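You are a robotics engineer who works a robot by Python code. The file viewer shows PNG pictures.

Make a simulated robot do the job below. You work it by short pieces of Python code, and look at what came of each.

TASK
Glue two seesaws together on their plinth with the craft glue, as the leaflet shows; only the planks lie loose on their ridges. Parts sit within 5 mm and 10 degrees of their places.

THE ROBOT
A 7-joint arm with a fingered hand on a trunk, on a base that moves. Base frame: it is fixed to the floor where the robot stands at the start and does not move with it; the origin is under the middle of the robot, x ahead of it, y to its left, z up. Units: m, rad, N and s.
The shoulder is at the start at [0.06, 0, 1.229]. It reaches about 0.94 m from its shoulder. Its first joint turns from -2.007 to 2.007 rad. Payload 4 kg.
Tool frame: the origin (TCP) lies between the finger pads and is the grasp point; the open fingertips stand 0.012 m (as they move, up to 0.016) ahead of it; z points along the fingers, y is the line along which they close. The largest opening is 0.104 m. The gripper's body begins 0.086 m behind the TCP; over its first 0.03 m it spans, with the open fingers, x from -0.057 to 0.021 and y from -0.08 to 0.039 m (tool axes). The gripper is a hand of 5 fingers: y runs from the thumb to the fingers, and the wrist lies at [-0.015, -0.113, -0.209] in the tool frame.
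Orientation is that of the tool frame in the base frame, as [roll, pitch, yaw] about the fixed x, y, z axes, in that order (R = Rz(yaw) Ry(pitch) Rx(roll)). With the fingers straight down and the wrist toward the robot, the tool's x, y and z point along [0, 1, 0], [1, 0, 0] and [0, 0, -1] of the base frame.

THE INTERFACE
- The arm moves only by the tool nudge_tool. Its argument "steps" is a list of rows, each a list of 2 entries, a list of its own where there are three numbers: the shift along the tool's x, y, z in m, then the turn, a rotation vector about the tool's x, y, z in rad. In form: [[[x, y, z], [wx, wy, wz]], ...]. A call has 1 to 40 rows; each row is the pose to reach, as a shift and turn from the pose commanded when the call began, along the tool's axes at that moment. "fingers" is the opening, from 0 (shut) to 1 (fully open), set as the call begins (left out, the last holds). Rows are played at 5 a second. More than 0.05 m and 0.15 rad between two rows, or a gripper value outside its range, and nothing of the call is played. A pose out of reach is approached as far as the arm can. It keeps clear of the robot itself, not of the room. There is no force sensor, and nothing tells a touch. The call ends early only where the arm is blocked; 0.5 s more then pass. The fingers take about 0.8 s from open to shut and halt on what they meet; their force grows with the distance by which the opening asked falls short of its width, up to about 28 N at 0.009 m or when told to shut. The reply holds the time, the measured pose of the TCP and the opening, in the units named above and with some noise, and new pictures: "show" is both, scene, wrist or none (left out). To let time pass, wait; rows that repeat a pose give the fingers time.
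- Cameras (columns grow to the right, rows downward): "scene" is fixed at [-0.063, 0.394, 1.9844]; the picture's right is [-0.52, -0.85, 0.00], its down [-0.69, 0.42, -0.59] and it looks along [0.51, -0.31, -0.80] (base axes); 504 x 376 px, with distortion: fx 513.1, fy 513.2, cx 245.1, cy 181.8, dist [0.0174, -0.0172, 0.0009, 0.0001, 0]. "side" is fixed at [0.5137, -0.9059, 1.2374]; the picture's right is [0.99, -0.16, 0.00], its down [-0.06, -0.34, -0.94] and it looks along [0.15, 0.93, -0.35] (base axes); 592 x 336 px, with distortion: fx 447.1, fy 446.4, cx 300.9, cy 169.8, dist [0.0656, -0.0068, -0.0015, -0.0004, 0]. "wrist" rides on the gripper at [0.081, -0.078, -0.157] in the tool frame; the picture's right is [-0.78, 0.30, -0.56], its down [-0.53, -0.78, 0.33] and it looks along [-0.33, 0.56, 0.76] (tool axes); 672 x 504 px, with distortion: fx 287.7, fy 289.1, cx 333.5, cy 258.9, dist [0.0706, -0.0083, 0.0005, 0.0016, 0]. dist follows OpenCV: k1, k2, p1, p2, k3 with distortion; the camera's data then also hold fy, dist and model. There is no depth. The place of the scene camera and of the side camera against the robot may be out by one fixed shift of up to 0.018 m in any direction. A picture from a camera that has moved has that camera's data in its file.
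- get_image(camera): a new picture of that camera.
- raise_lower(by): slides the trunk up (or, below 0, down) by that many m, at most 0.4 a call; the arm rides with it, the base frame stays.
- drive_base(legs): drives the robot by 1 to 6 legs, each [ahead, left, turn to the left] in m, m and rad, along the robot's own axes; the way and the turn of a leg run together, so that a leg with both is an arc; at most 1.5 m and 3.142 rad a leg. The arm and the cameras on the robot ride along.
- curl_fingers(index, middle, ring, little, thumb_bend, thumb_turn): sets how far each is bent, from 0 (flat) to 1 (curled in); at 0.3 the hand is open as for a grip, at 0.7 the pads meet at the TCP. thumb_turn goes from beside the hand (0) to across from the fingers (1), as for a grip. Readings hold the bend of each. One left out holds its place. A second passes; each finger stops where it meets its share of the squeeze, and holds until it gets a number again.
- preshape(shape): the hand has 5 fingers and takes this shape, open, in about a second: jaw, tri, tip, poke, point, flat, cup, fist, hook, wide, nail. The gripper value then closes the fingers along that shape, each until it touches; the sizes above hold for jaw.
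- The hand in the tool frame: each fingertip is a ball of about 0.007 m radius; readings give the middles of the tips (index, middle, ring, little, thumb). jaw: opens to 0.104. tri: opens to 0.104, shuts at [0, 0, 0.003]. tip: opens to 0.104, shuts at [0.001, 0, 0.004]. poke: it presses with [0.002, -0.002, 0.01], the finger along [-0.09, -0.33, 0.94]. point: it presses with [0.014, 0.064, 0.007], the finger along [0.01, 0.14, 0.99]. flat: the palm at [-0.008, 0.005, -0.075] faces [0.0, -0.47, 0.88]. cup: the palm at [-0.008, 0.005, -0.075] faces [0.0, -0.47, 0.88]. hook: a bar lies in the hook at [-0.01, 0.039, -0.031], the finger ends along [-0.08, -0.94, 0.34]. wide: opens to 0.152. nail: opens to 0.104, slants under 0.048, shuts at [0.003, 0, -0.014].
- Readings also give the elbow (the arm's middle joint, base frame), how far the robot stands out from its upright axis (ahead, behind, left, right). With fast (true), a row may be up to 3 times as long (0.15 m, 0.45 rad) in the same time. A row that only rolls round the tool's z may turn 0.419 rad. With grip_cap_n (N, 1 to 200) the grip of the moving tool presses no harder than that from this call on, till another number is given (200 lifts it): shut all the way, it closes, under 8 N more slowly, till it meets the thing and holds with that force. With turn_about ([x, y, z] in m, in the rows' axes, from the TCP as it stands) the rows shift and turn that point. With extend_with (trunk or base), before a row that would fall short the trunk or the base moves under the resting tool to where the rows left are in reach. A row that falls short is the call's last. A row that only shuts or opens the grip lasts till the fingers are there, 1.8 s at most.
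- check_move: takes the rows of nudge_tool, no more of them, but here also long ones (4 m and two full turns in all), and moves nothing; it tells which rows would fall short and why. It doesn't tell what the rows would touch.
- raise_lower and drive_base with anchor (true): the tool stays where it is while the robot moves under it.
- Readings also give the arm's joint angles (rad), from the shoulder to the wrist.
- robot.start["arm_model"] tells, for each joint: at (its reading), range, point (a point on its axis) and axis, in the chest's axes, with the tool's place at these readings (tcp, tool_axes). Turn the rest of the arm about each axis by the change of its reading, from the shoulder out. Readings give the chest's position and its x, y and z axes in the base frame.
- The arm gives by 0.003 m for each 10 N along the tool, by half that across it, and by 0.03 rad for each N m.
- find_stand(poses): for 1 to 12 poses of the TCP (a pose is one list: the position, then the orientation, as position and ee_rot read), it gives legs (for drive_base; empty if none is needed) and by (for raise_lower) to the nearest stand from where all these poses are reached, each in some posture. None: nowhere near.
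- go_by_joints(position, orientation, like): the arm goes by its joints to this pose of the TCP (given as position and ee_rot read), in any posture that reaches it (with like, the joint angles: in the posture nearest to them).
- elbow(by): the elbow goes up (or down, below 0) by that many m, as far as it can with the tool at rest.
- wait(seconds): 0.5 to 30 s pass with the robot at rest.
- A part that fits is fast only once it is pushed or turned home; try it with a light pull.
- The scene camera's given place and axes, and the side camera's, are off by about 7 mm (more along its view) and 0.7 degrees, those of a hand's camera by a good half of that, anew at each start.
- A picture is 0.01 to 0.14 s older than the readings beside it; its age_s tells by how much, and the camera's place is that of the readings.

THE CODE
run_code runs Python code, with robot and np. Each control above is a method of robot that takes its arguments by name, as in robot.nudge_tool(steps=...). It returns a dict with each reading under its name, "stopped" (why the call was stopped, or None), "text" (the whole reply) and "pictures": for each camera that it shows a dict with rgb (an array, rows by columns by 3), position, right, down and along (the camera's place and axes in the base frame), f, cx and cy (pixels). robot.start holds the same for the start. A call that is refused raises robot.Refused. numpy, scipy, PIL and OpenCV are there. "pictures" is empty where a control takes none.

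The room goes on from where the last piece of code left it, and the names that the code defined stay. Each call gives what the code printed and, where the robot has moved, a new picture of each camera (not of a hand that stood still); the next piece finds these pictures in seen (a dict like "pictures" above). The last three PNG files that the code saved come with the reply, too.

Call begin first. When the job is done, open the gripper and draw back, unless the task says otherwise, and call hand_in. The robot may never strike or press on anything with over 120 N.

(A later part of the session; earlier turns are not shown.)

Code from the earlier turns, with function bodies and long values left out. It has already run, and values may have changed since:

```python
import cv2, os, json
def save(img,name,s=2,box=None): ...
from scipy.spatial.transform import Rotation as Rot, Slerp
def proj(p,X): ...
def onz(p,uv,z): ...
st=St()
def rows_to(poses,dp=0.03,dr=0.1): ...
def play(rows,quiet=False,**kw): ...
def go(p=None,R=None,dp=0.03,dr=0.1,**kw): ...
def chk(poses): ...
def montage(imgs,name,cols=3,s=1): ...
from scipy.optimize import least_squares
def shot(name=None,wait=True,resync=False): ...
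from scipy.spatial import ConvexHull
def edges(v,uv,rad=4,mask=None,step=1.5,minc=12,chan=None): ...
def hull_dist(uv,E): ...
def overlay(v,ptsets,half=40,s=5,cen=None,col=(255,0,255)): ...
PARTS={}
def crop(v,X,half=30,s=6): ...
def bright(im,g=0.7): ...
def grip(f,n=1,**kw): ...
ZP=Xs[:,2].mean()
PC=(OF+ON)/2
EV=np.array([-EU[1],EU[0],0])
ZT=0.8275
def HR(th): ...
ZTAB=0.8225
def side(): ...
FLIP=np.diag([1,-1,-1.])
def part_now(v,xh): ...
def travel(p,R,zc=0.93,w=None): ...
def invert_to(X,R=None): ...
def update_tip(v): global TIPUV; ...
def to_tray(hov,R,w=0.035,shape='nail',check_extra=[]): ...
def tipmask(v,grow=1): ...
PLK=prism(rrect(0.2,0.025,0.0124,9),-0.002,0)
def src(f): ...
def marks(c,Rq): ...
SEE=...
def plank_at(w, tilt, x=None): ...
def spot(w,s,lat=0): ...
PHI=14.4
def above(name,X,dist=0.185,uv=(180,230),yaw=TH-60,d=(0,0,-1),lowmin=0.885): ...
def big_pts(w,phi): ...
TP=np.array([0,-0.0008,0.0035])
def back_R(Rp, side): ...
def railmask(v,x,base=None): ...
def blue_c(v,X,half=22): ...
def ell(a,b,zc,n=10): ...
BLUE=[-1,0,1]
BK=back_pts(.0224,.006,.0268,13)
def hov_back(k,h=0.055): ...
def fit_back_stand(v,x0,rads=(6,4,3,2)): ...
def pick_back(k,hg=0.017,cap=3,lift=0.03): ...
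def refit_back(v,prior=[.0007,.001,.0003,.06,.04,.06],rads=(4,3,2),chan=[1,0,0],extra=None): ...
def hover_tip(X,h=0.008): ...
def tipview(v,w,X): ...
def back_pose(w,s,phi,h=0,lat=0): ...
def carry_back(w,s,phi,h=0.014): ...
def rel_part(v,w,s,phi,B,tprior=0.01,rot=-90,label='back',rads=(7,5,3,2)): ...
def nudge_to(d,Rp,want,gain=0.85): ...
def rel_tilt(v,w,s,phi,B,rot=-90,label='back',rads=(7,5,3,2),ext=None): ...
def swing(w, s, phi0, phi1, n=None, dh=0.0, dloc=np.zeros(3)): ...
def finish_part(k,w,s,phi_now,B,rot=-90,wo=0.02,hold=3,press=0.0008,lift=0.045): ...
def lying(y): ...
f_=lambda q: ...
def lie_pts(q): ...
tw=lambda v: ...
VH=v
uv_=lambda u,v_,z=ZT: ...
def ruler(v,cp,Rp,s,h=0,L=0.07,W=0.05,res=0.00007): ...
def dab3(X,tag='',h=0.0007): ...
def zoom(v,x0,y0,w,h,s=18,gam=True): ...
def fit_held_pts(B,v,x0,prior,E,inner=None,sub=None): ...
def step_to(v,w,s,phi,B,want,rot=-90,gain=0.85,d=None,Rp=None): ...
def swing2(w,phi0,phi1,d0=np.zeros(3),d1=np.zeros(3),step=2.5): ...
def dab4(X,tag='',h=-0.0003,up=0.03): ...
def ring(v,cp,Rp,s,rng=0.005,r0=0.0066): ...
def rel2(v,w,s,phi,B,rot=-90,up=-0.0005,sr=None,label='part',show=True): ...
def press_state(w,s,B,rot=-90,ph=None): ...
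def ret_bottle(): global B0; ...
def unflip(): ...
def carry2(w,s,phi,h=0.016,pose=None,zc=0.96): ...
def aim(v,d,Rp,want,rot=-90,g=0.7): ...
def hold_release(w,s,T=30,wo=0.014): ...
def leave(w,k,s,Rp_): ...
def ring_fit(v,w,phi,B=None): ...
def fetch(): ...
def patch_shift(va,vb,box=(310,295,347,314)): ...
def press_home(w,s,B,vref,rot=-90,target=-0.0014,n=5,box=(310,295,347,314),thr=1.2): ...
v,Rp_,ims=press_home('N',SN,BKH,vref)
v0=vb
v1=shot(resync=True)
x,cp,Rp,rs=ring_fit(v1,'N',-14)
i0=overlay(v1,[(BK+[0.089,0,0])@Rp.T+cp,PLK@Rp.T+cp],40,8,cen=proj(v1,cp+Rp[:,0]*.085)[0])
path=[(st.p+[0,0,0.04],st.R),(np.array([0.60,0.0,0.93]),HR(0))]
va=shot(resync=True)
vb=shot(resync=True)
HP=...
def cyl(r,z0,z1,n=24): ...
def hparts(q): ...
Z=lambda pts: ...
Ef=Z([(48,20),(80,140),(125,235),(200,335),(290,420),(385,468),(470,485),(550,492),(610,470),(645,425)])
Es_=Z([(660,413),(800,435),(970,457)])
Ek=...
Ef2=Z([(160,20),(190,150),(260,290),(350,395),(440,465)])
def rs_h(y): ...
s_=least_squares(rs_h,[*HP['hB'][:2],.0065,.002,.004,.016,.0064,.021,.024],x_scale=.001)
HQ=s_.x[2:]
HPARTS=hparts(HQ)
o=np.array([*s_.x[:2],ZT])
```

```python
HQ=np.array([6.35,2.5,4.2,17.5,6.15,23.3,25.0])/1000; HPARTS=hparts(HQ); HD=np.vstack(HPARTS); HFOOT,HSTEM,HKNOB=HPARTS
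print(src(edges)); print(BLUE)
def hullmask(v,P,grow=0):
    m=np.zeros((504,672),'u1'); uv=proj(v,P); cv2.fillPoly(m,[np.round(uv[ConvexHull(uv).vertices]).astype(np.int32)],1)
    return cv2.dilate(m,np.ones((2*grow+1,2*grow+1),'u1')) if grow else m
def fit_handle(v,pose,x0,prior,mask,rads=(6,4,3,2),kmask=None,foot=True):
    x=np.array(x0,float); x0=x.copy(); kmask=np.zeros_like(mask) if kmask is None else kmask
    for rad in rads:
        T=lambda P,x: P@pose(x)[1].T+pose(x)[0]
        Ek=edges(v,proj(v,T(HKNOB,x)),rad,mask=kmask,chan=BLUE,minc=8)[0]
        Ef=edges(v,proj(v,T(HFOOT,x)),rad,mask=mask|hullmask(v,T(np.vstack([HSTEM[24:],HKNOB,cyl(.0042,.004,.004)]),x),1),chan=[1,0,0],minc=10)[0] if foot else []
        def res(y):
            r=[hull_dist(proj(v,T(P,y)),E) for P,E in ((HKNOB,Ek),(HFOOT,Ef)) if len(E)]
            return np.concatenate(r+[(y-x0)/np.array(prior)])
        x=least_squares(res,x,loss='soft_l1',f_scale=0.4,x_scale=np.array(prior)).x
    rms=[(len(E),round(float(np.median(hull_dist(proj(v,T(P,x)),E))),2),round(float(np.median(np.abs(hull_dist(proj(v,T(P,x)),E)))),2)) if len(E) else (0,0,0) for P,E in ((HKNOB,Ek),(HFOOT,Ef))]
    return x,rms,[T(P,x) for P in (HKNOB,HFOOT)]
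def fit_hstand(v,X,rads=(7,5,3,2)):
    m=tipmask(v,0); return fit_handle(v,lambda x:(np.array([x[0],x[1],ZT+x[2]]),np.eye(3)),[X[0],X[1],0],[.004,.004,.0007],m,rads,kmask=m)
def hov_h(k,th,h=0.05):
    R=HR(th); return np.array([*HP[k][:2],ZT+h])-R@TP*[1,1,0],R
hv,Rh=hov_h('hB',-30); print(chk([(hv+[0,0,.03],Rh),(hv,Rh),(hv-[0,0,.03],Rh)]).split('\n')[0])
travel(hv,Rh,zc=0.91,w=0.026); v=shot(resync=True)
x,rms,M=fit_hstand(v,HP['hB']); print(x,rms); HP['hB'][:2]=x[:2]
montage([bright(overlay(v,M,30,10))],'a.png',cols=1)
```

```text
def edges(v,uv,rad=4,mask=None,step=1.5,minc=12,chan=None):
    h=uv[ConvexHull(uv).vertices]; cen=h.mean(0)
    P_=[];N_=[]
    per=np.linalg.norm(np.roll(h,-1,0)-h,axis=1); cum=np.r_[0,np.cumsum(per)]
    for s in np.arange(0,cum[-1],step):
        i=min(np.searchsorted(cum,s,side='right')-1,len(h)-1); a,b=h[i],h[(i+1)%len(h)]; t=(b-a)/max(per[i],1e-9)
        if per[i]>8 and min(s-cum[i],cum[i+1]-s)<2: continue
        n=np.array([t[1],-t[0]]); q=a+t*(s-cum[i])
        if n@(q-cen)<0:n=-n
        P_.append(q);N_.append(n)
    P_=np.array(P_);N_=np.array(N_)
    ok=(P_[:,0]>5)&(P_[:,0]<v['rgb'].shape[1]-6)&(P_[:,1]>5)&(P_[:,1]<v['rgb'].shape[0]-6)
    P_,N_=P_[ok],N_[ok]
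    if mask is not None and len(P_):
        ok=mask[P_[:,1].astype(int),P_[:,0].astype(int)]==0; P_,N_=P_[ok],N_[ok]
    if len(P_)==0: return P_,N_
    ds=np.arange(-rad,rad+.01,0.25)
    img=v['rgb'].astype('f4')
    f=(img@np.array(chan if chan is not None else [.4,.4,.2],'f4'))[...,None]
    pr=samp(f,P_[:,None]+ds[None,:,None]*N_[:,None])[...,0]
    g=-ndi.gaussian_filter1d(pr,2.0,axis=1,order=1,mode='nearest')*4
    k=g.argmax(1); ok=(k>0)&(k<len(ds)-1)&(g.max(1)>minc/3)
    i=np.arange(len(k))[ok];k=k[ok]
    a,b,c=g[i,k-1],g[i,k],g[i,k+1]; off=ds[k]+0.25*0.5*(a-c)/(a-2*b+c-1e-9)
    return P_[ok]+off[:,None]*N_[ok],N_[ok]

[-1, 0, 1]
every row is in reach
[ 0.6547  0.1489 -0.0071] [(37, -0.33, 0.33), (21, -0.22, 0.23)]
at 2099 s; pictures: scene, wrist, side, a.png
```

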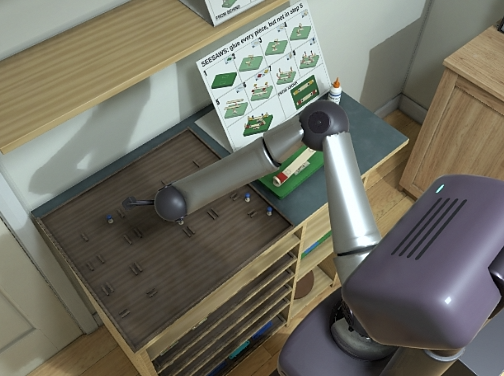

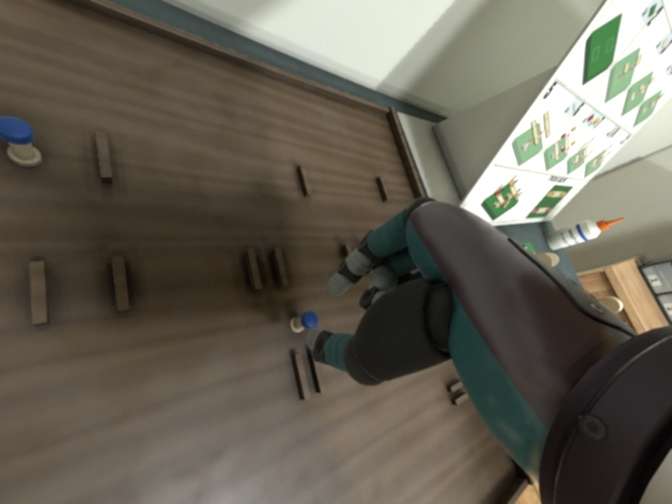

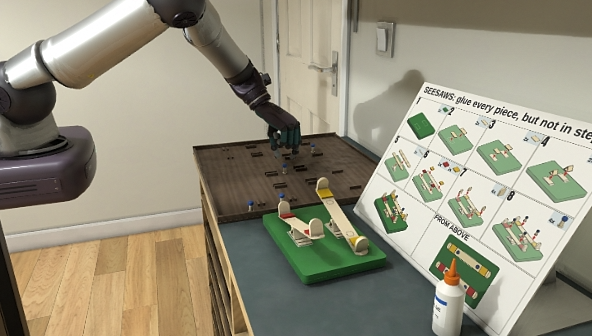

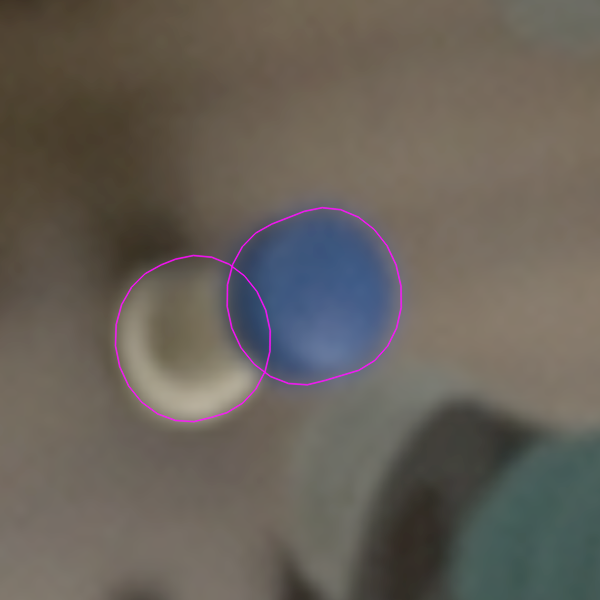

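```python
views=[va,vb,v]; xy=[np.array([0.655,0.1529])]*3; q=np.array([6.1,2.4,4.0,17.15,5.85,23.0,24.8])/1000
for rad in (5,3,2):
    P=hparts(q); Es=[]
    for a,p_ in zip(views,xy):
        o=np.r_[p_,ZT]; Ek=edges(a,proj(a,P[2]+o),rad,chan=BLUE,minc=8)[0]; Ef=edges(a,proj(a,P[0]+o),rad,mask=hullmask(a,np.vstack([P[1][24:],P[2],cyl(.0042,.004,.004)])+o,1),chan=[1,0,0],minc=10)[0]; Es.append((Ek,Ef))
    def res(y):
        qq=np.array([y[6],.0024,.004,y[7],y[8],y[9]-0.0018,y[9]]); P=hparts(qq); r=[]
        for i,(a,(Ek,Ef)) in enumerate(zip(views,Es)):
            o=np.r_[y[2*i:2*i+2],ZT]; r+=[hull_dist(proj(a,P[2]+o),Ek),hull_dist(proj(a,P[0]+o),Ef)]
        return np.concatenate(r)
    s_=least_squares(res,np.r_[np.concatenate(xy),q[0],q[3],q[4],q[6]],loss='soft_l1',f_scale=0.3,x_scale=.001); y=s_.x; xy=[y[0:2],y[2:4],y[4:6]]; q=np.array([y[6],.0024,.004,y[7],y[8],y[9]-0.0018,y[9]])
print(np.round(xy,4),np.round(q*1000,2),np.median(np.abs(s_.fun)))
HQ=q; HPARTS=hparts(HQ); HD=np.vstack(HPARTS); HFOOT,HSTEM,HKNOB=HPARTS
def fit_hstand(v,X,rads=(7,5,3,2)):
    m=tipmask(v,0); return fit_handle(v,lambda x:(np.array([x[0],x[1],ZT+x[2]]),np.eye(3)),[X[0],X[1],0],[.004,.004,.0001],m,rads,kmask=m)
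x,rms,M=fit_hstand(v,HP['hB']); print(x,rms); HP['hB'][:2]=x[:2]
xa,rms,Ma=fit_hstand(v,HP['hA']); print(xa,rms)
montage([bright(overlay(v,M,25,10))]+[bright(overlay(a,[P+np.r_[p_,ZT] for P in (HKNOB,HFOOT)],25,10)) for a,p_ in zip(views[:2],xy)],'a.png',cols=3)
```

```text
[[0.6542 0.1525]
 [0.6553 0.1529]
 [0.6538 0.1529]] [ 6.02  2.4   4.   17.48  5.88 22.06 23.86] 0.12088876566356532
[ 0.6538  0.1529 -0.    ] [(36, -0.03, 0.1), (22, -0.23, 0.31)]
[ 0.7572  0.3081 -0.    ] [(48, 0.28, 0.28), (39, -0.5, 0.53)]
at 2099 s; pictures: a.png
```

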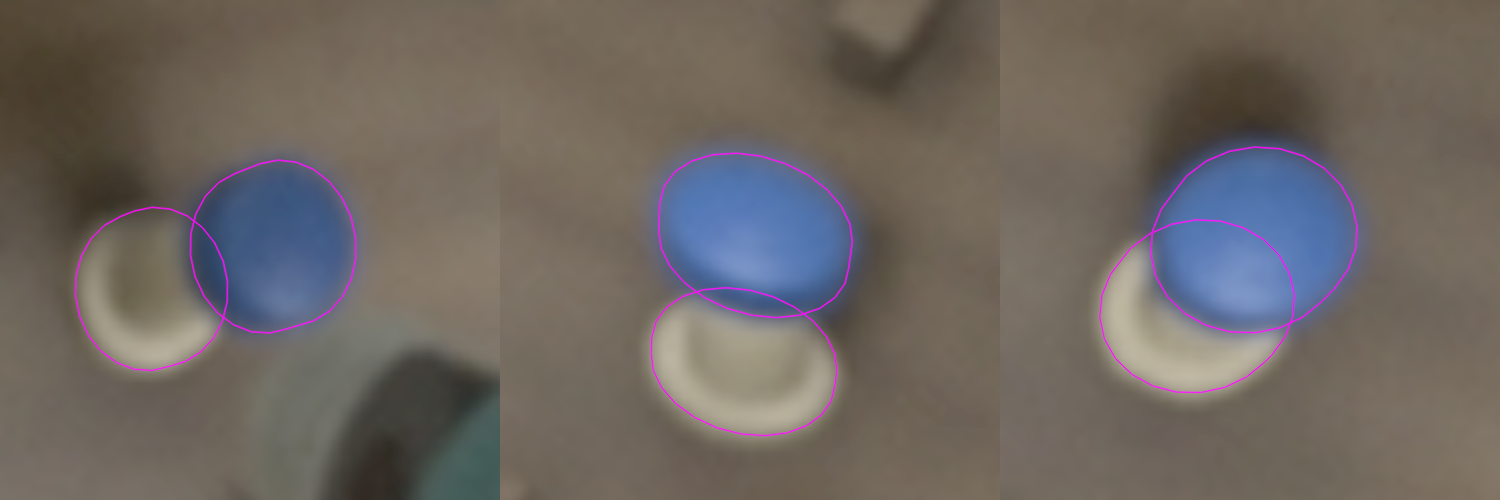

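```python
HP['hA'][:2]=[0.757,0.3075]
X=spot('N',0.046,0.005)
i0=fetch(); print(st.last['joint angles'])
v=invert_to(X+[0,0,0.008]); update_tip(v); v=hover_tip(X,0.010); print(st.last['chest position'])
montage([i0,tipview(v,'N',X),crop(side(),X+[0.02,0,0.02],50,7)],'a.png',cols=3,s=0.85)
```

```text
every row is in reach
t 2106.7 pos [ 0.672  -0.5148  0.9818] err mm [-0.7  0.5  2.1] rot 0.0048 w 0.0217
bottle [ 0.7931 -0.4586  0.8222] [ 0.0019  0.0009 -0.0003] 0.36061660419252917
w 0.0307 prior tip [ 0.0584 -0.002  -0.0114] fit (array([ 0.0586, -0.0006, -0.013 ]), array([ 0.9695,  0.0107, -0.2447]), 0.2426571849900654)
[1.29, 1.393, 0.625, 1.042, -1.246, -0.513, 1.798]
t 2123.1 pos [ 0.665  -0.1715  0.9844] err mm [-0.5  0.5  0.6] rot 0.0047 w 0.031
[0.874, 0.585, 0.07, 1.948, -1.456, -1.031, -0.656] [0.2969, -0.1408, 1.3749]
[0.0913, -0.0255, 1.082]
tip-X [-0.3 -1.9 11. ]
at 2127 s; pictures: scene, wrist, side, a.png
```

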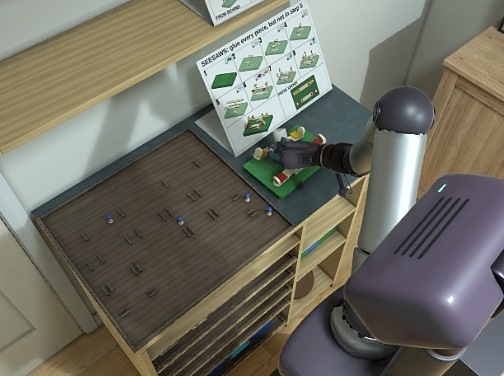

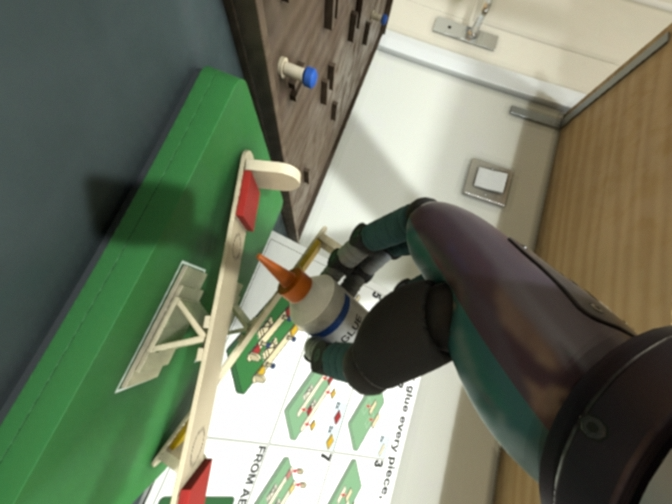

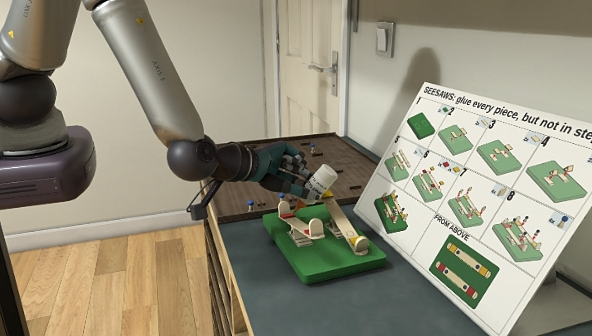

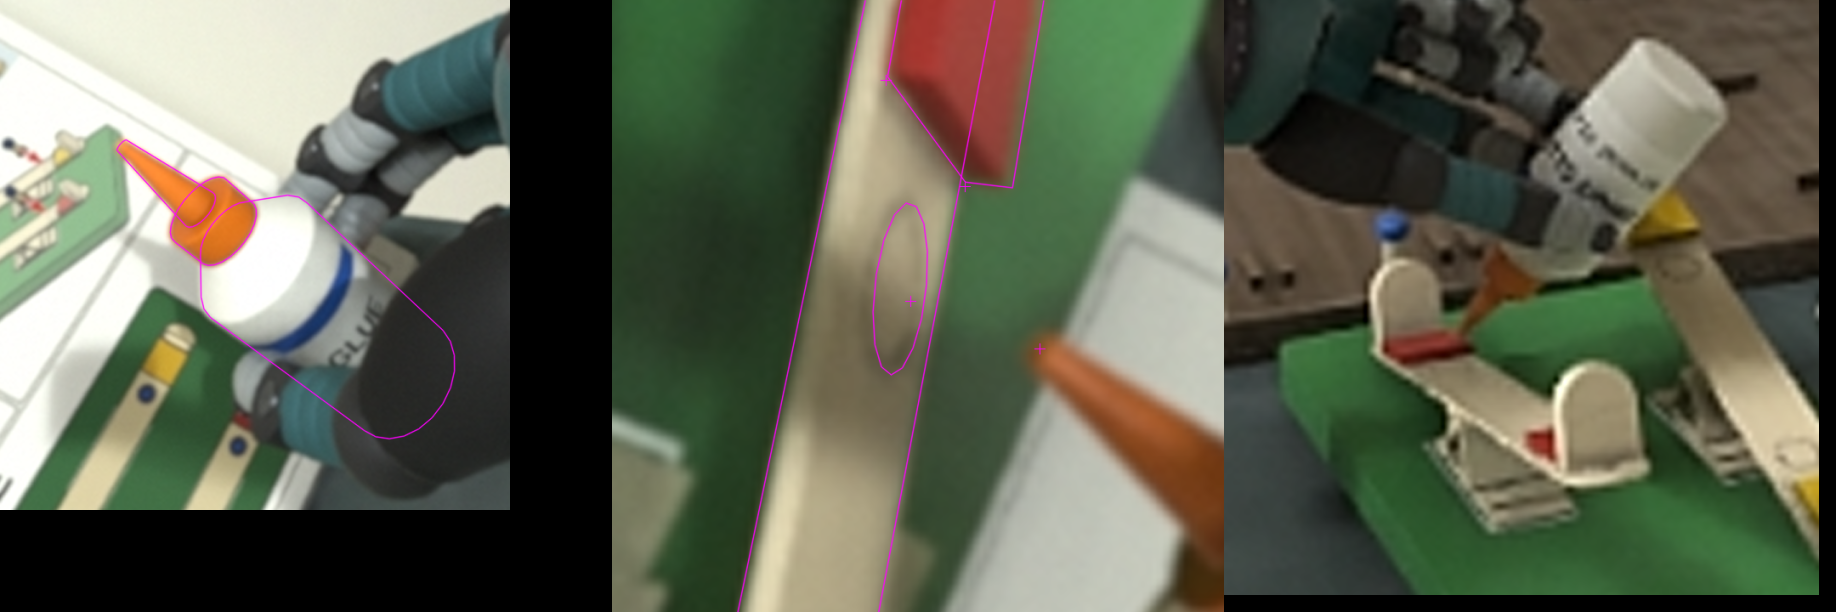

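```python
X=spot('N',0.0462,0.005)
ims,v=dab4(X,'hNL',h=0.0003)
montage(ims,'a.png',cols=3)
```

```text
dab hNL 2129.6 off mm [ 0.4 -1.   0.6]
at 2132 s; pictures: scene, wrist, side, a.png
```

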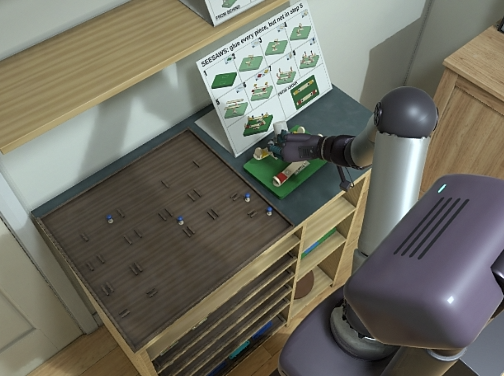

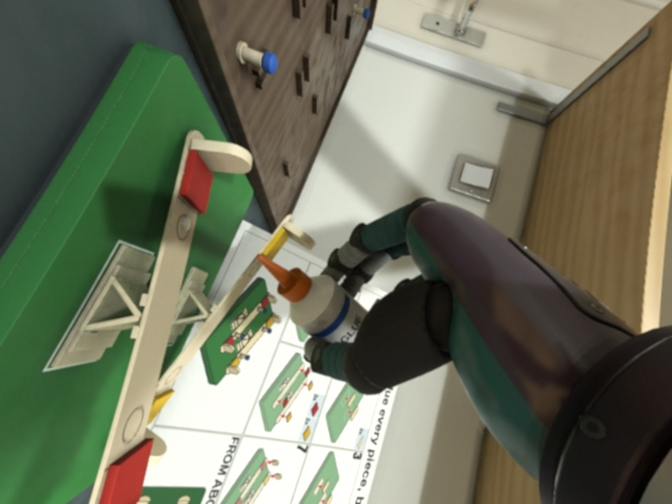

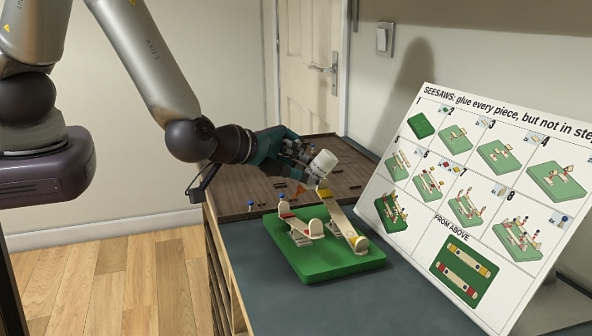

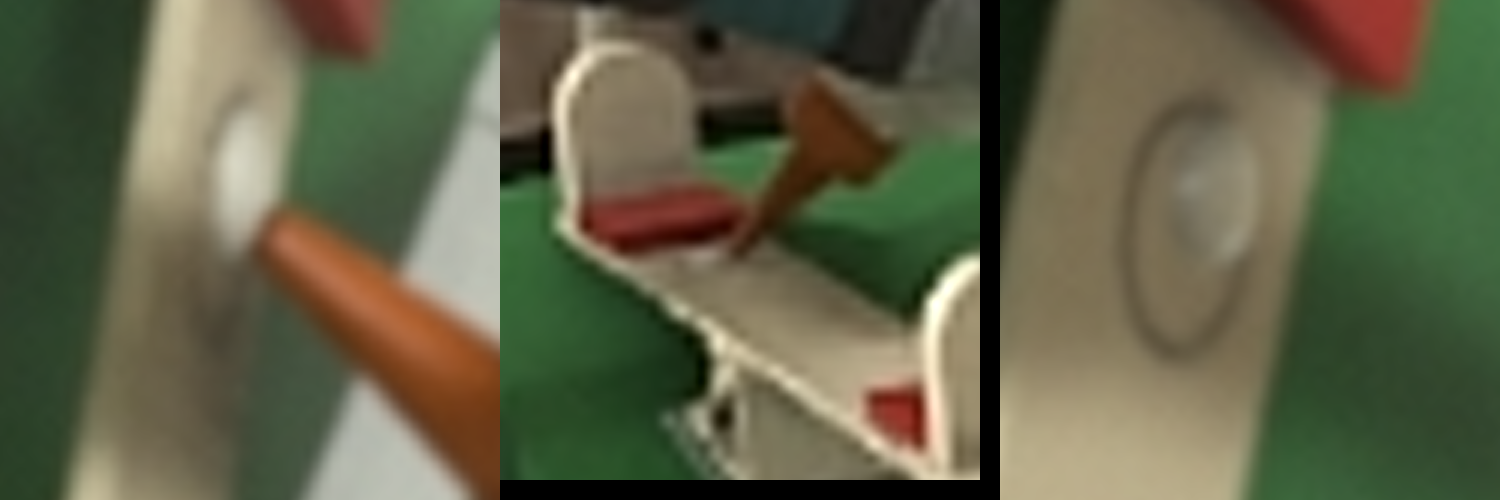

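```python
def held_pose(v): return lambda x: (v['p']+v['R']@x[:3], v['R']@Rot.from_rotvec([x[3],x[4],0]).as_matrix()@FLIP)
def refit_h(v,prior=[.001,.001,.0002,.08,.08],rads=(4,3,2),kmask=None):
    m=tipmask(v,0)
    x,rms,M=fit_handle(v,held_pose(v),st.xh[:5],prior,m,rads,kmask=kmask)
    print('in hand',np.round(x[:3]*1000,1),np.round(np.degrees(x[3:]),1),rms,'tips',np.round(v['tips'][[0,4]].ravel()*1000,1)); return np.r_[x,0],rms,M
def pick_h(k,th,hg=0.0192,cap=3,lift=0.03):
    v=shot(wait=False,resync=True); x,rms,M=fit_hstand(v,HP[k]); print(k,'seen',np.round((x[:2]-HP[k][:2])*1000,1),rms); assert np.linalg.norm(x[:2]-HP[k][:2])<0.005 and rms[0][0]>15
    ims=[bright(overlay(v,M,33,6))]; R=HR(th); pg=np.array([x[0],x[1],ZT+hg])-R@(TP+[0.0006,0,0])
    go(pg+[0,0,0.013],R,dp=0.012,quiet=True); v=shot(); err=v['p']-st.p
    go(pg-0.6*err,R,dp=0.006,quiet=True); v=shot()
    for i in range(3):
        xa,rms,M=fit_hstand(v,x,(4,3,2)); ca=v['R'].T@(np.r_[xa[:2],ZT]-v['p']); print('open: base in tool',np.round(ca*1000,1),rms)
        e=ca-(TP+[0.0006,0,hg])
        if (abs(e[0])<0.0009 and abs(e[1])<0.0015 and abs(e[2])<0.001) or i==2: break
        go(st.p+v['R']@e*0.8,quiet=True); v=shot()
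    ims.append(bright(overlay(v,M,33,6)))
    r=grip(0,grip_cap_n=cap); v=shot(wait=False); t=v['tips']; cb=v['R'].T@(np.r_[xa[:2],ZT]-v['p']); print('closed w',r['gripper_width'],'tips',np.round(t[[0,4]].ravel()*1000,1),'base z',round(cb[2]*1000,1)); ims.append(bright(crop(v,v['p']+v['R']@[0,0,0.01],33,6)))
    go(st.p+[0,0,lift],dp=0.007,quiet=True); v=shot(wait=False,resync=True); t=v['tips']
    st.xh=np.array([ca[0],(t[0,1]+t[4,1])/2,(ca[2]+cb[2])/2,0,0,0]); st.xh,rms,M=refit_h(v,prior=[.002,.002,.0002,.1,.1],rads=(5,3,2))
    return ims+[bright(overlay(v,M,33,6)),zoom(v,295,290,50,50,8)],v
i0=ret_bottle(); print(st.last['joint angles'],st.last['chest position'])
hv,Rh=hov_h('hB',-30); to_tray(hv,Rh,w=0.026,shape='tip',check_extra=[(hv-[0,0,0.03],Rh)]); assert st.ok; print(st.last['joint angles'])
ims,v=pick_h('hB',-30)
montage([cv2.resize(i0,(400,400))]+ims,'a.png',cols=3)
```

```text
base [ 0.7898 -0.459   0.8342] axis [-0.0558 -0.0322  0.9979] e 0.23589976223497544
bottle at [ 0.7844 -0.4614  0.822 ] [-0.0006 -0.0002  1.    ] 0.31759744114248534 t 2142.1
[1.499, 1.159, 0.524, 1.248, -1.424, -0.654, 2.051] [0.0902, -0.027, 1.0838]
[-0.272, 0.679, 0.056, 1.754, 2.023, -0.642, -1.229]
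hB seen [ 0.2 -0.5] [(36, 0.21, 0.23), (21, 0.06, 0.3)]
open: base in tool [ 0.7 -1.2 23.1] [(40, 0.24, 0.24), (22, 0.09, 0.4)]
closed w 0.0027 tips [  1.4  10.2   4.7   0.6 -11.8   3.1] base z 23.6
in hand [ 2.2 -2.4 23.3] [7.4 1. ] [(36, 0.16, 0.34), (17, -0.05, 0.21)] tips [  1.4  10.2   4.7   0.6 -11.8   3.1]
at 2157 s; pictures: scene, wrist, side, a.png
```

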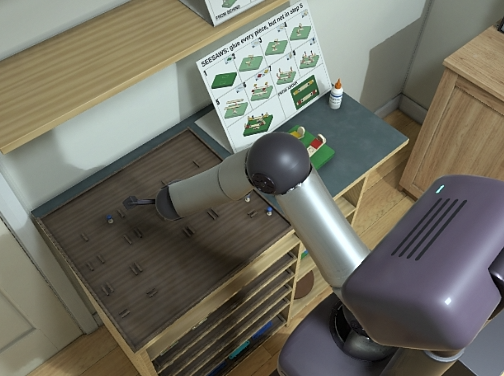

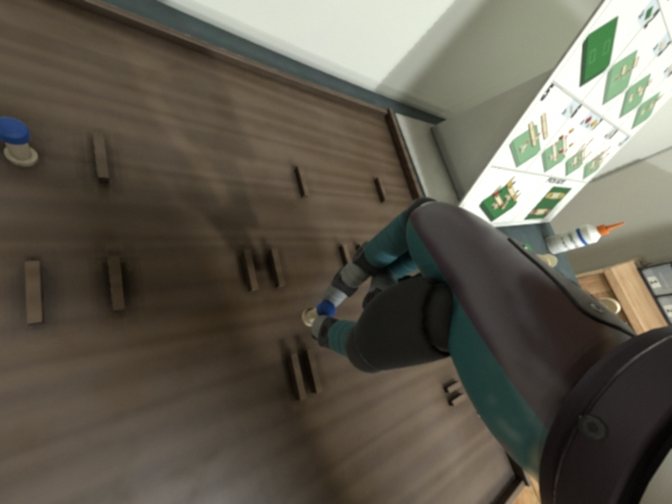

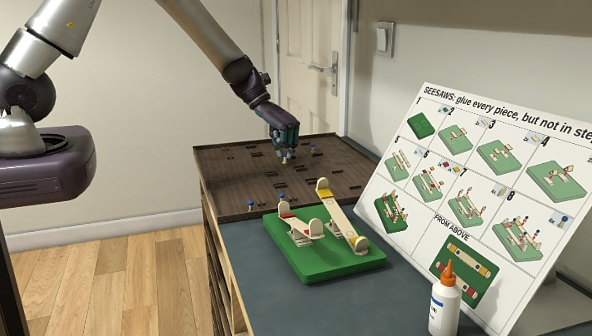

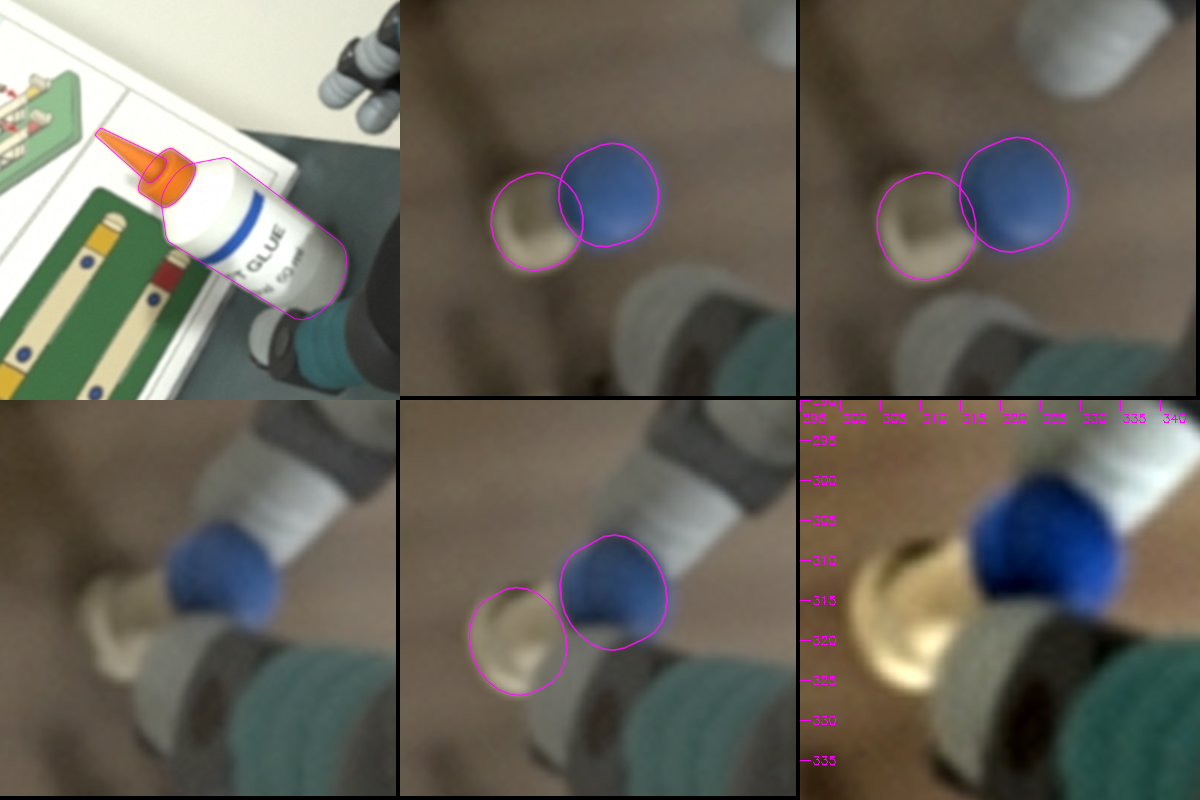

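```python
B0=np.array([0.7865,-0.461,ZTAB])
def thumbmask(v):
    m=np.zeros((504,672),'u1'); t0=tuple(int(a) for a in np.round(proj(v,v['p']+v['R']@v['tips'][4])[0]))
    cv2.circle(m,t0,14,1,-1); cv2.line(m,(t0[0]+5,t0[1]+8),(355,365),1,35); return m
st.xh,rms,M=refit_h(v,kmask=thumbmask(v)); i0=bright(overlay(v,M,33,8))
SH=0.046; PH0=-14.0
v=carry2('N',SH,PH0,h=0.018,zc=0.975); print(st.last['elbow'],st.last['chest position'])
xh,rms,M=refit_h(v,kmask=thumbmask(v)|tipmask(v,0)*0); i1=overlay(v,M,33,8)
x,d,Rp,im=rel2(v,'N',SH,PH0,HD)
sv=side(); cq,Rq_=plank_at('N',PH0); c,Rq=part_now(v,st.xh)
montage([i0,i1,im,overlay(sv,[PLK@Rq_.T+cq,HD@Rq.T+c],46,6)],'a.png',cols=2)
```

```text
in hand [ 2.3 -2.4 23.3] [6.7 1.4] [(27, 0.23, 0.27), (17, -0.02, 0.1)] tips [  1.4  10.2   4.7   0.6 -11.8   3.1]
[-0.105, 0.74, -0.257, 1.819, 1.997, -0.939, -0.784]
[0.3764, 0.0475, 1.3415] [0.0914, -0.0247, 1.0816]
in hand [ 0.1  0.6 23.3] [-1.9 -8.1] [(29, 0.1, 0.12), (11, -0.12, 0.13)] tips [  1.4  10.2   4.7   1.2 -11.7   4.2]
N along 0.8 across -0.3 yaw -1.0 tilt -14.0 up -0.0 [(88, 0.23)]
   part t 2160: along 0.6 across 0.3 up 17.9 | roll 0.2 pitch -0.3 yaw -0.2 | ring -0.4 0.0 0.13
at 2161 s; pictures: scene, wrist, side, a.png
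```

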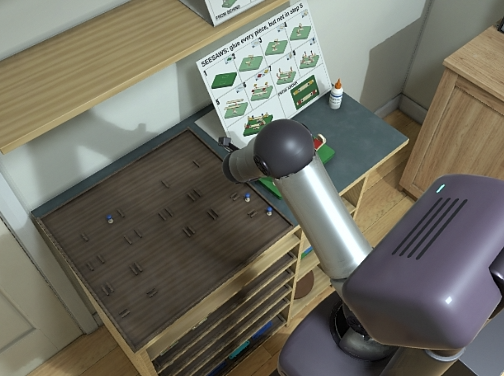

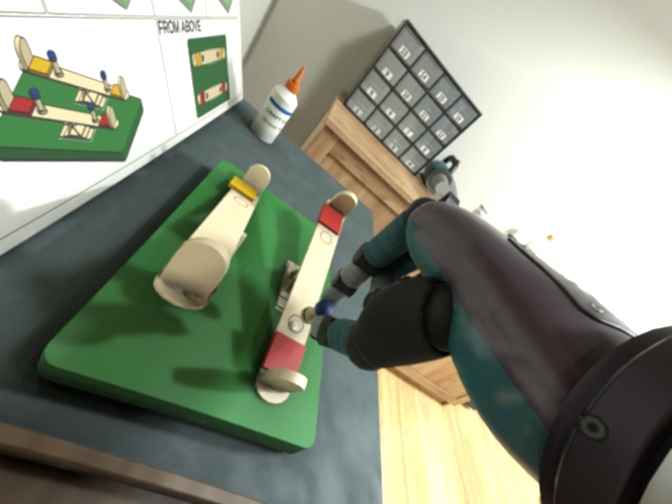

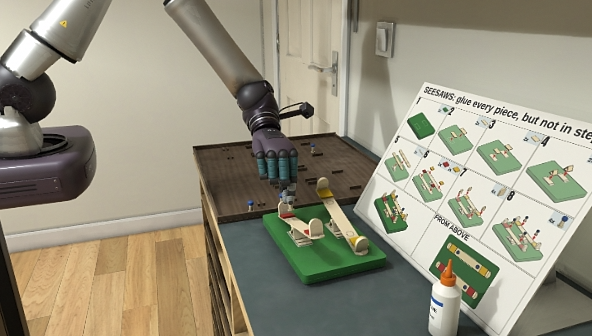

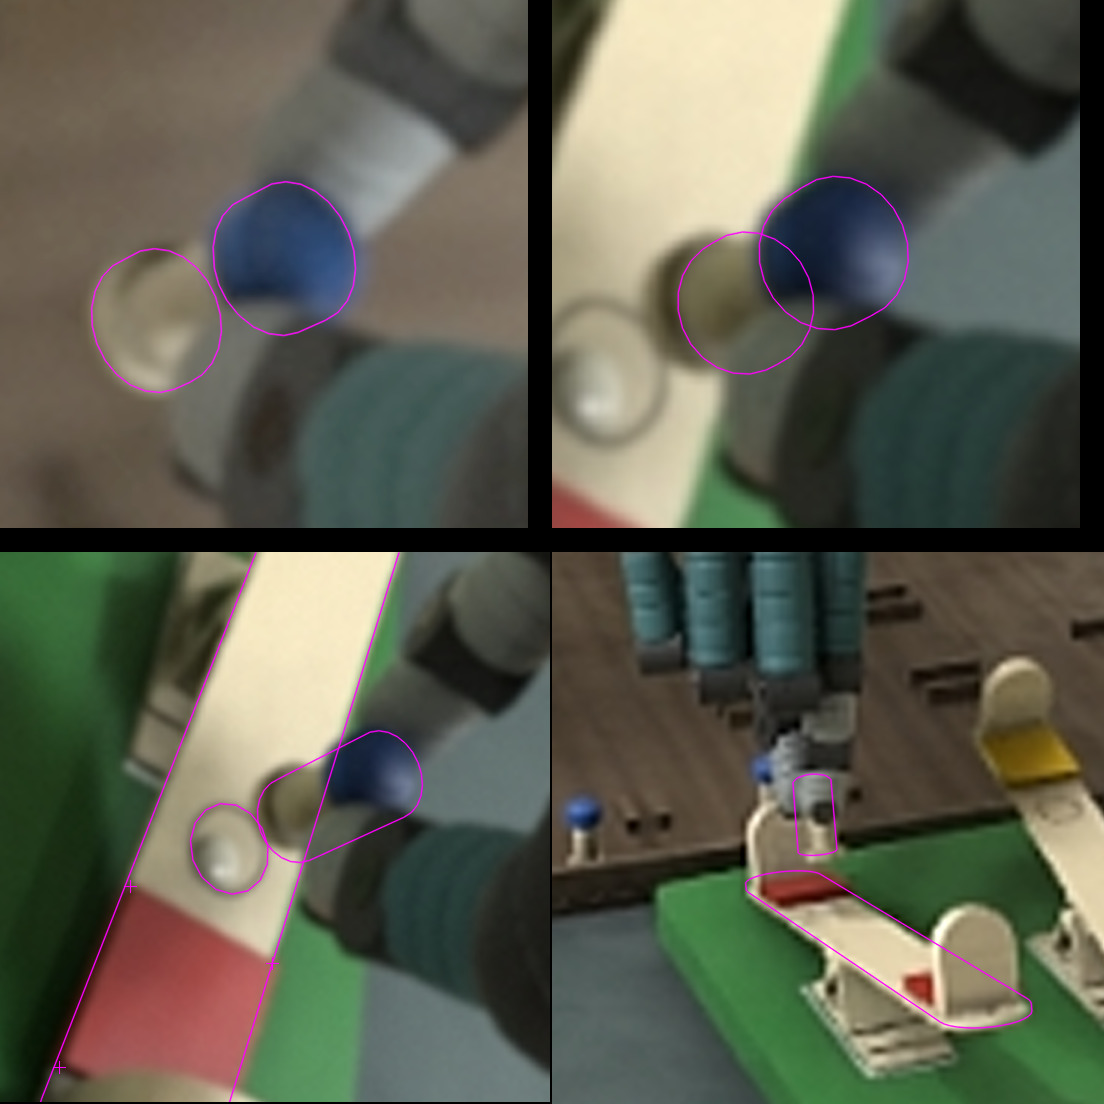

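```python
SEE['N']['x'][:3]=[0.0004,-0.0003,np.radians(-1.0)]
_rel2=rel2
def rel2(v,w,s,phi,B,rot=-90,up=-0.0005,sr=None,label='part'):
    if B is HD and sr is None:
        c,Rq=part_now(v,st.xh); cp,Rp=plank_at(w,phi)
        if (c-cp)@Rp[:,2]<0.012: sr=-np.sign(s)*0.046
    return _rel2(v,w,s,phi,B,rot,up,sr,label)
v=aim(v,d,Rp,[0,0,0.007]); x,d,Rp,i0=rel2(v,'N',SH,PH0,HD)
v=nudge_to(d,Rp,[0,0,0.003]); v=shot(); x,d,Rp,i1=rel2(v,'N',SH,PH0,HD); vref=v
cp,Rq_=plank_at('N',PH0); c,Rq=part_now(v,st.xh); print('by pose',Rq_.T@(c-cp)*1000)
montage([crop(v,c,35,9),overlay(v,[HFOOT@Rq.T+c,HKNOB@Rq.T+c,PLK@Rq_.T+cp]+marks(cp,Rq_),35,9,cen=proj(v,c)[0]),crop(side(),c,26,12)],'a.png',cols=3)
```

```text
N along 1.2 across -0.4 yaw -1.0 tilt -14.0 up -0.0 [(80, 0.2)]
   part t 2162: along 0.7 across -0.2 up 7.8 | roll 0.2 pitch -0.3 yaw -0.1 | ring -0.8 -0.2 0.07
N along 0.8 across -0.1 yaw -1.0 tilt -14.0 up -0.0 [(79, 0.26)]
   part t 2163: along -0.5 across 0.0 up 2.5 | roll 0.2 pitch -0.3 yaw -0.1 | ring -0.4 -0.2 0.08
by pose [45.6153 -0.4205  2.01  ]
at 2163 s; pictures: scene, wrist, side, a.png
```

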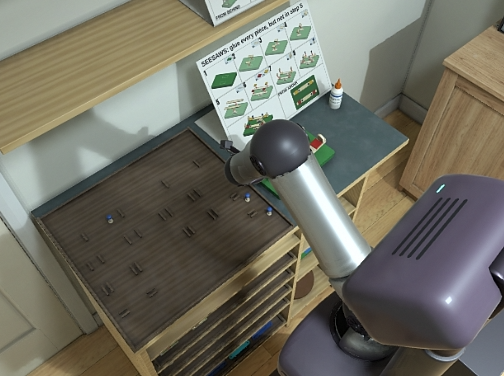

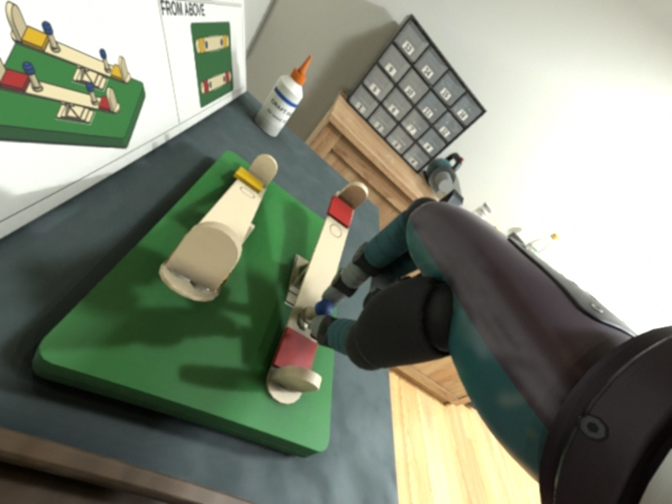

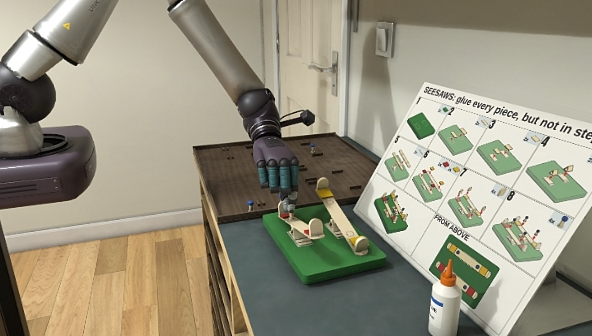

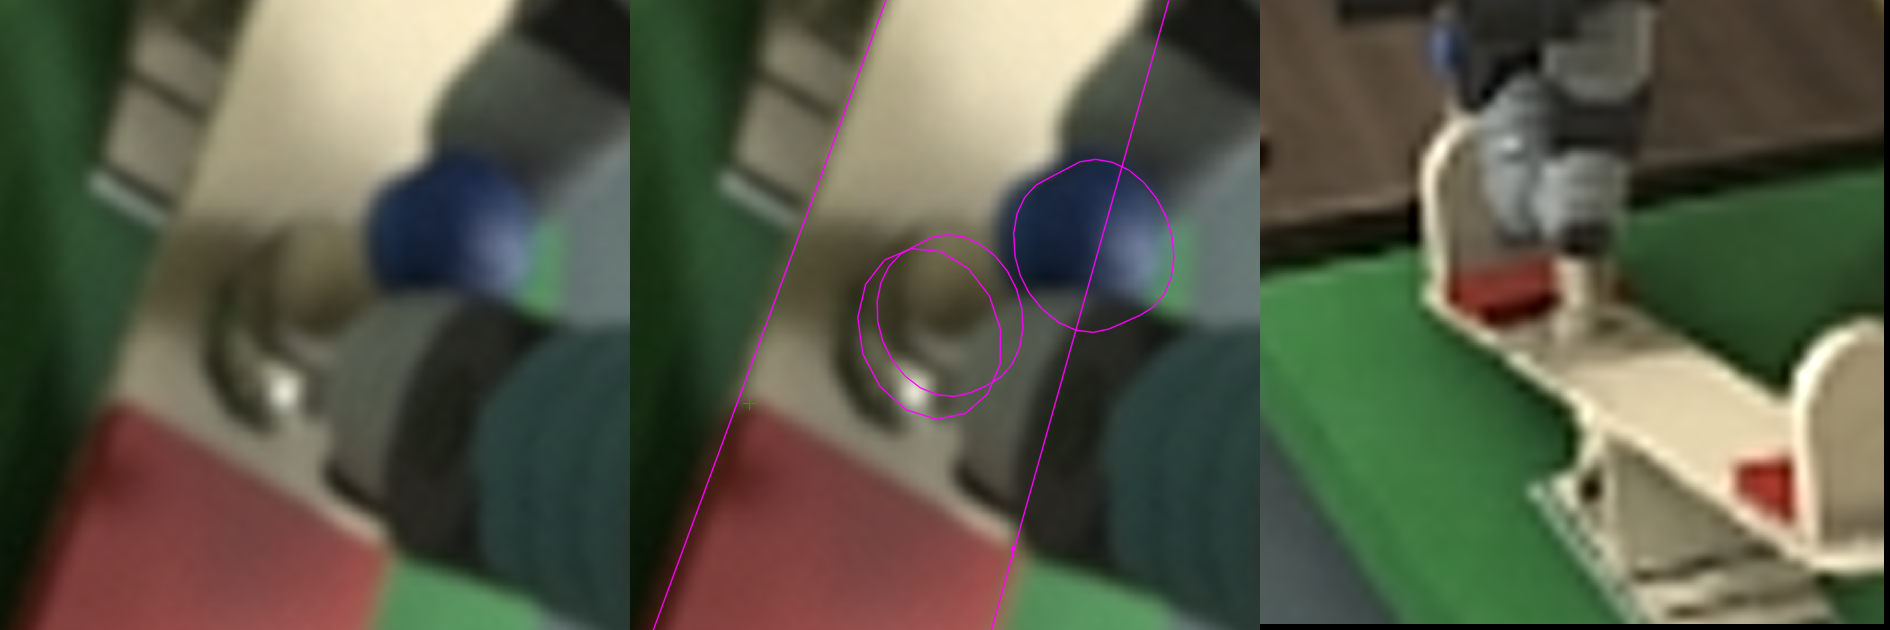

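```python
go(st.p+Rp@np.array([0.0005,0,-0.002]),quiet=True)
KBOX=(314,296,338,314)
v,Rp_,ims=press_home('N',SH,HD,vref,target=-0.002,box=KBOX,thr=1.0)
sv=side(); cq,Rq_=plank_at('N',-PHI)
montage([zoom(vref,285,285,65,60,8)]+ims+[overlay(sv,[PLK@Rq_.T+cq],44,6)],'a.png',cols=3)
```

```text
N along 0.4 across -0.1 yaw -0.8 tilt -14.4 up -0.0 [(75, 0.22)]
   part t 2164: along 0.6 across 0.7 up 2.0 | roll 0.2 pitch -0.7 yaw -0.2 | ring -0.2 -0.2 0.07
   over rest [ 0.5 -1.   1.5] err [ 0.4 -0.9  1.5] tips [  1.4  10.2   4.7   1.2 -11.7   4.2]
   shift px [ 0.2 -0.2] 1.0
N along 0.7 across -1.5 yaw -0.8 tilt -14.4 up -0.0 [(80, 0.21)]
   part t 2165: along 0.6 across 0.7 up 0.2 | roll 0.2 pitch -0.8 yaw -0.3 | ring -0.6 -0.2 0.07
   over rest [ 0.4  0.5 -0.3] err [0.2 0.6 0.7] tips [ 2.1  5.2  3.9  0.7 -8.7  3.2]
   shift px [ 5.2 -5.8] 0.84
at 2166 s; pictures: scene, wrist, side, a.png
```

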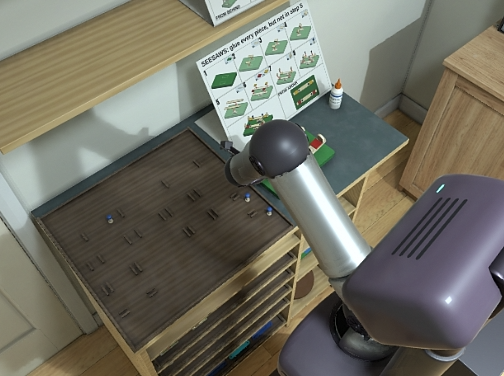

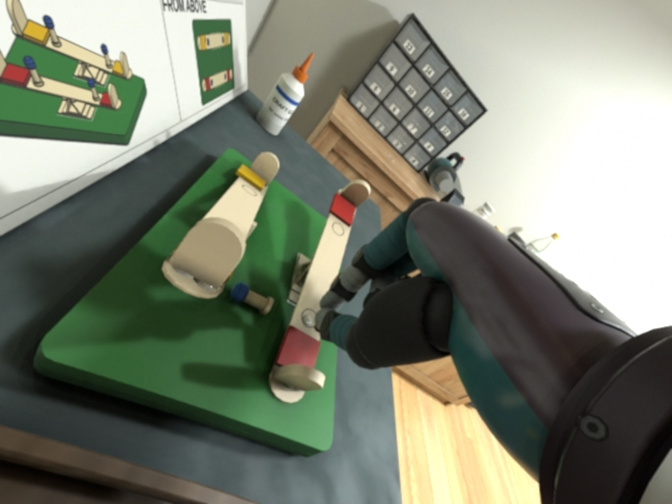

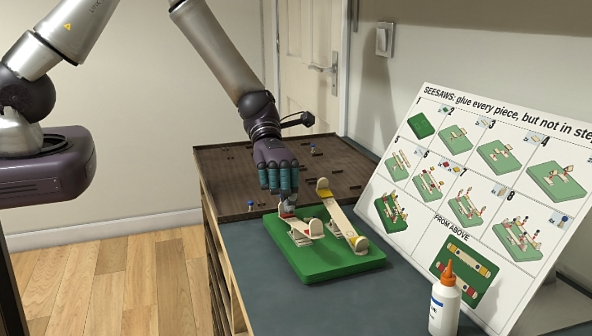

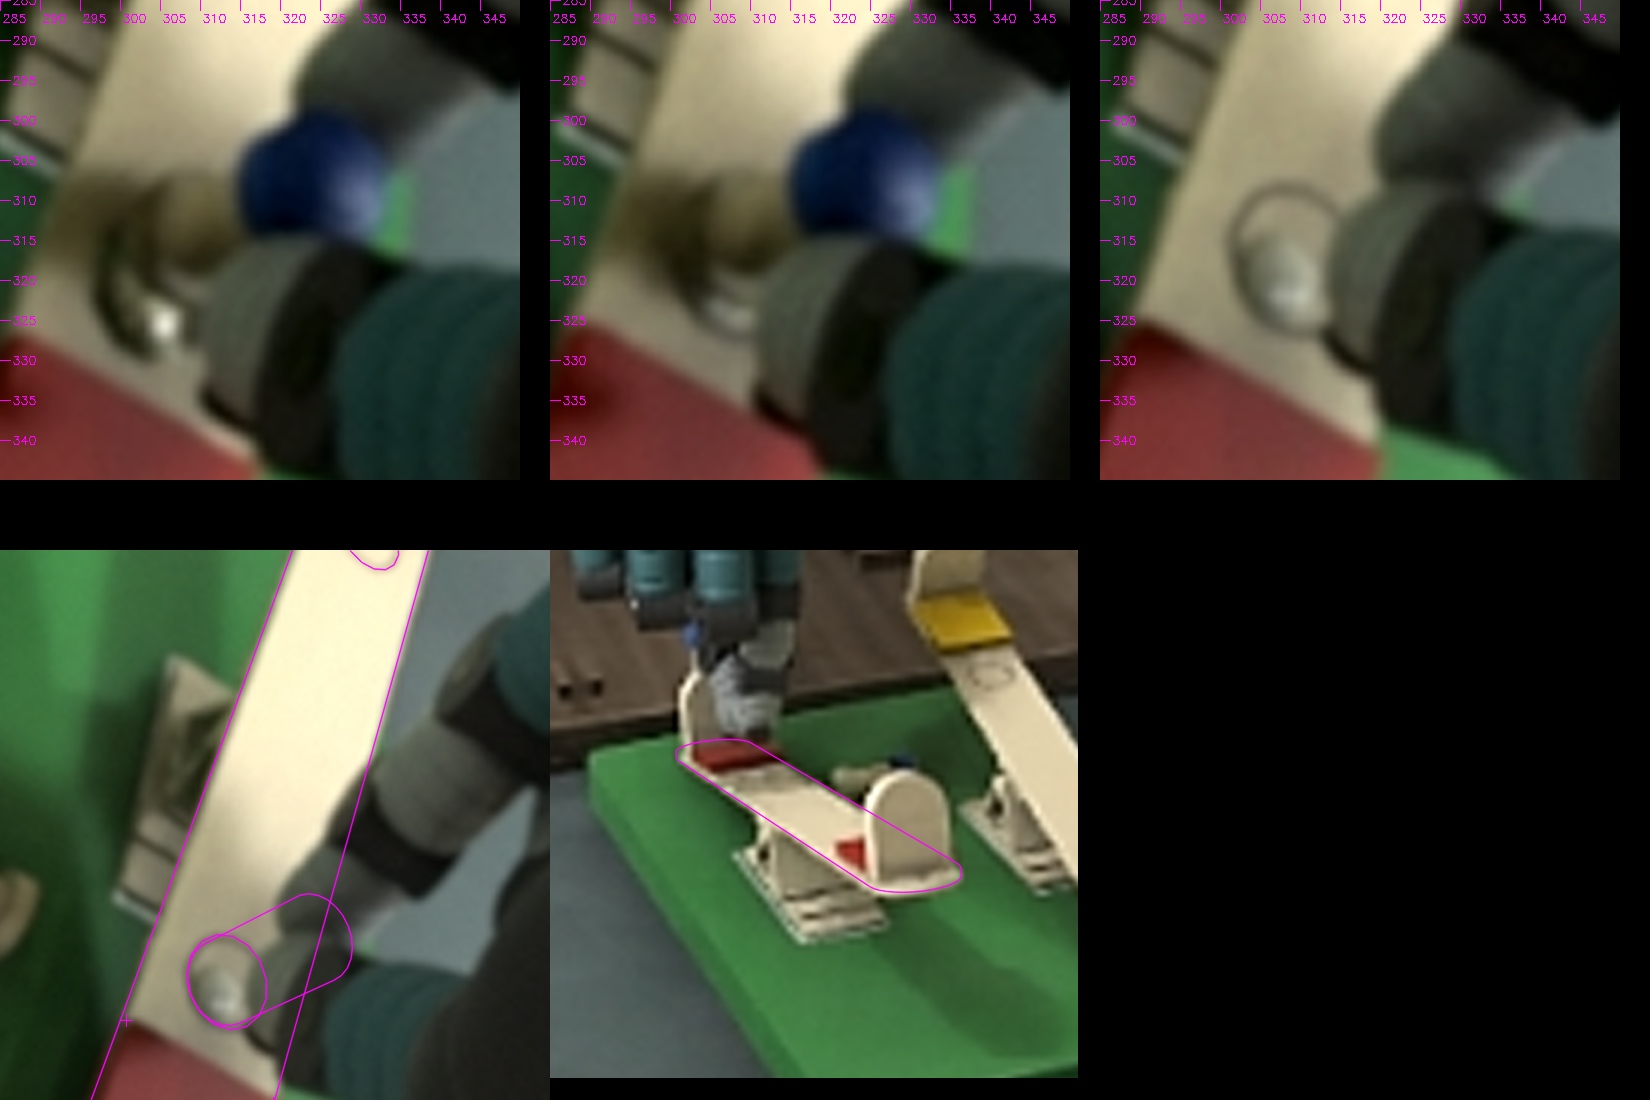

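```python
go(st.p+0.025*Rp_[:,2],dp=0.008,quiet=True); go(st.p+[0,0,0.04],dp=0.015,quiet=True,fingers=0.024/0.104); va=shot(resync=True)
XL=np.r_[PC[:2],ZP+0.006]+0.03*EV
vb=above('hl',XL,dist=0.255,lowmin=0.93,uv=(200,230)); st.last=robot.wait(seconds=1); vc=shot(wait=False)
montage([crop(va,XL,60,5),crop(vb,XL,60,5),crop(vc,XL,60,5)],'a.png',cols=3)
```

```text
hl low 0.933 leaflet 0.521 bottle 0.208
at 2174 s; pictures: scene, wrist, side, a.png
```

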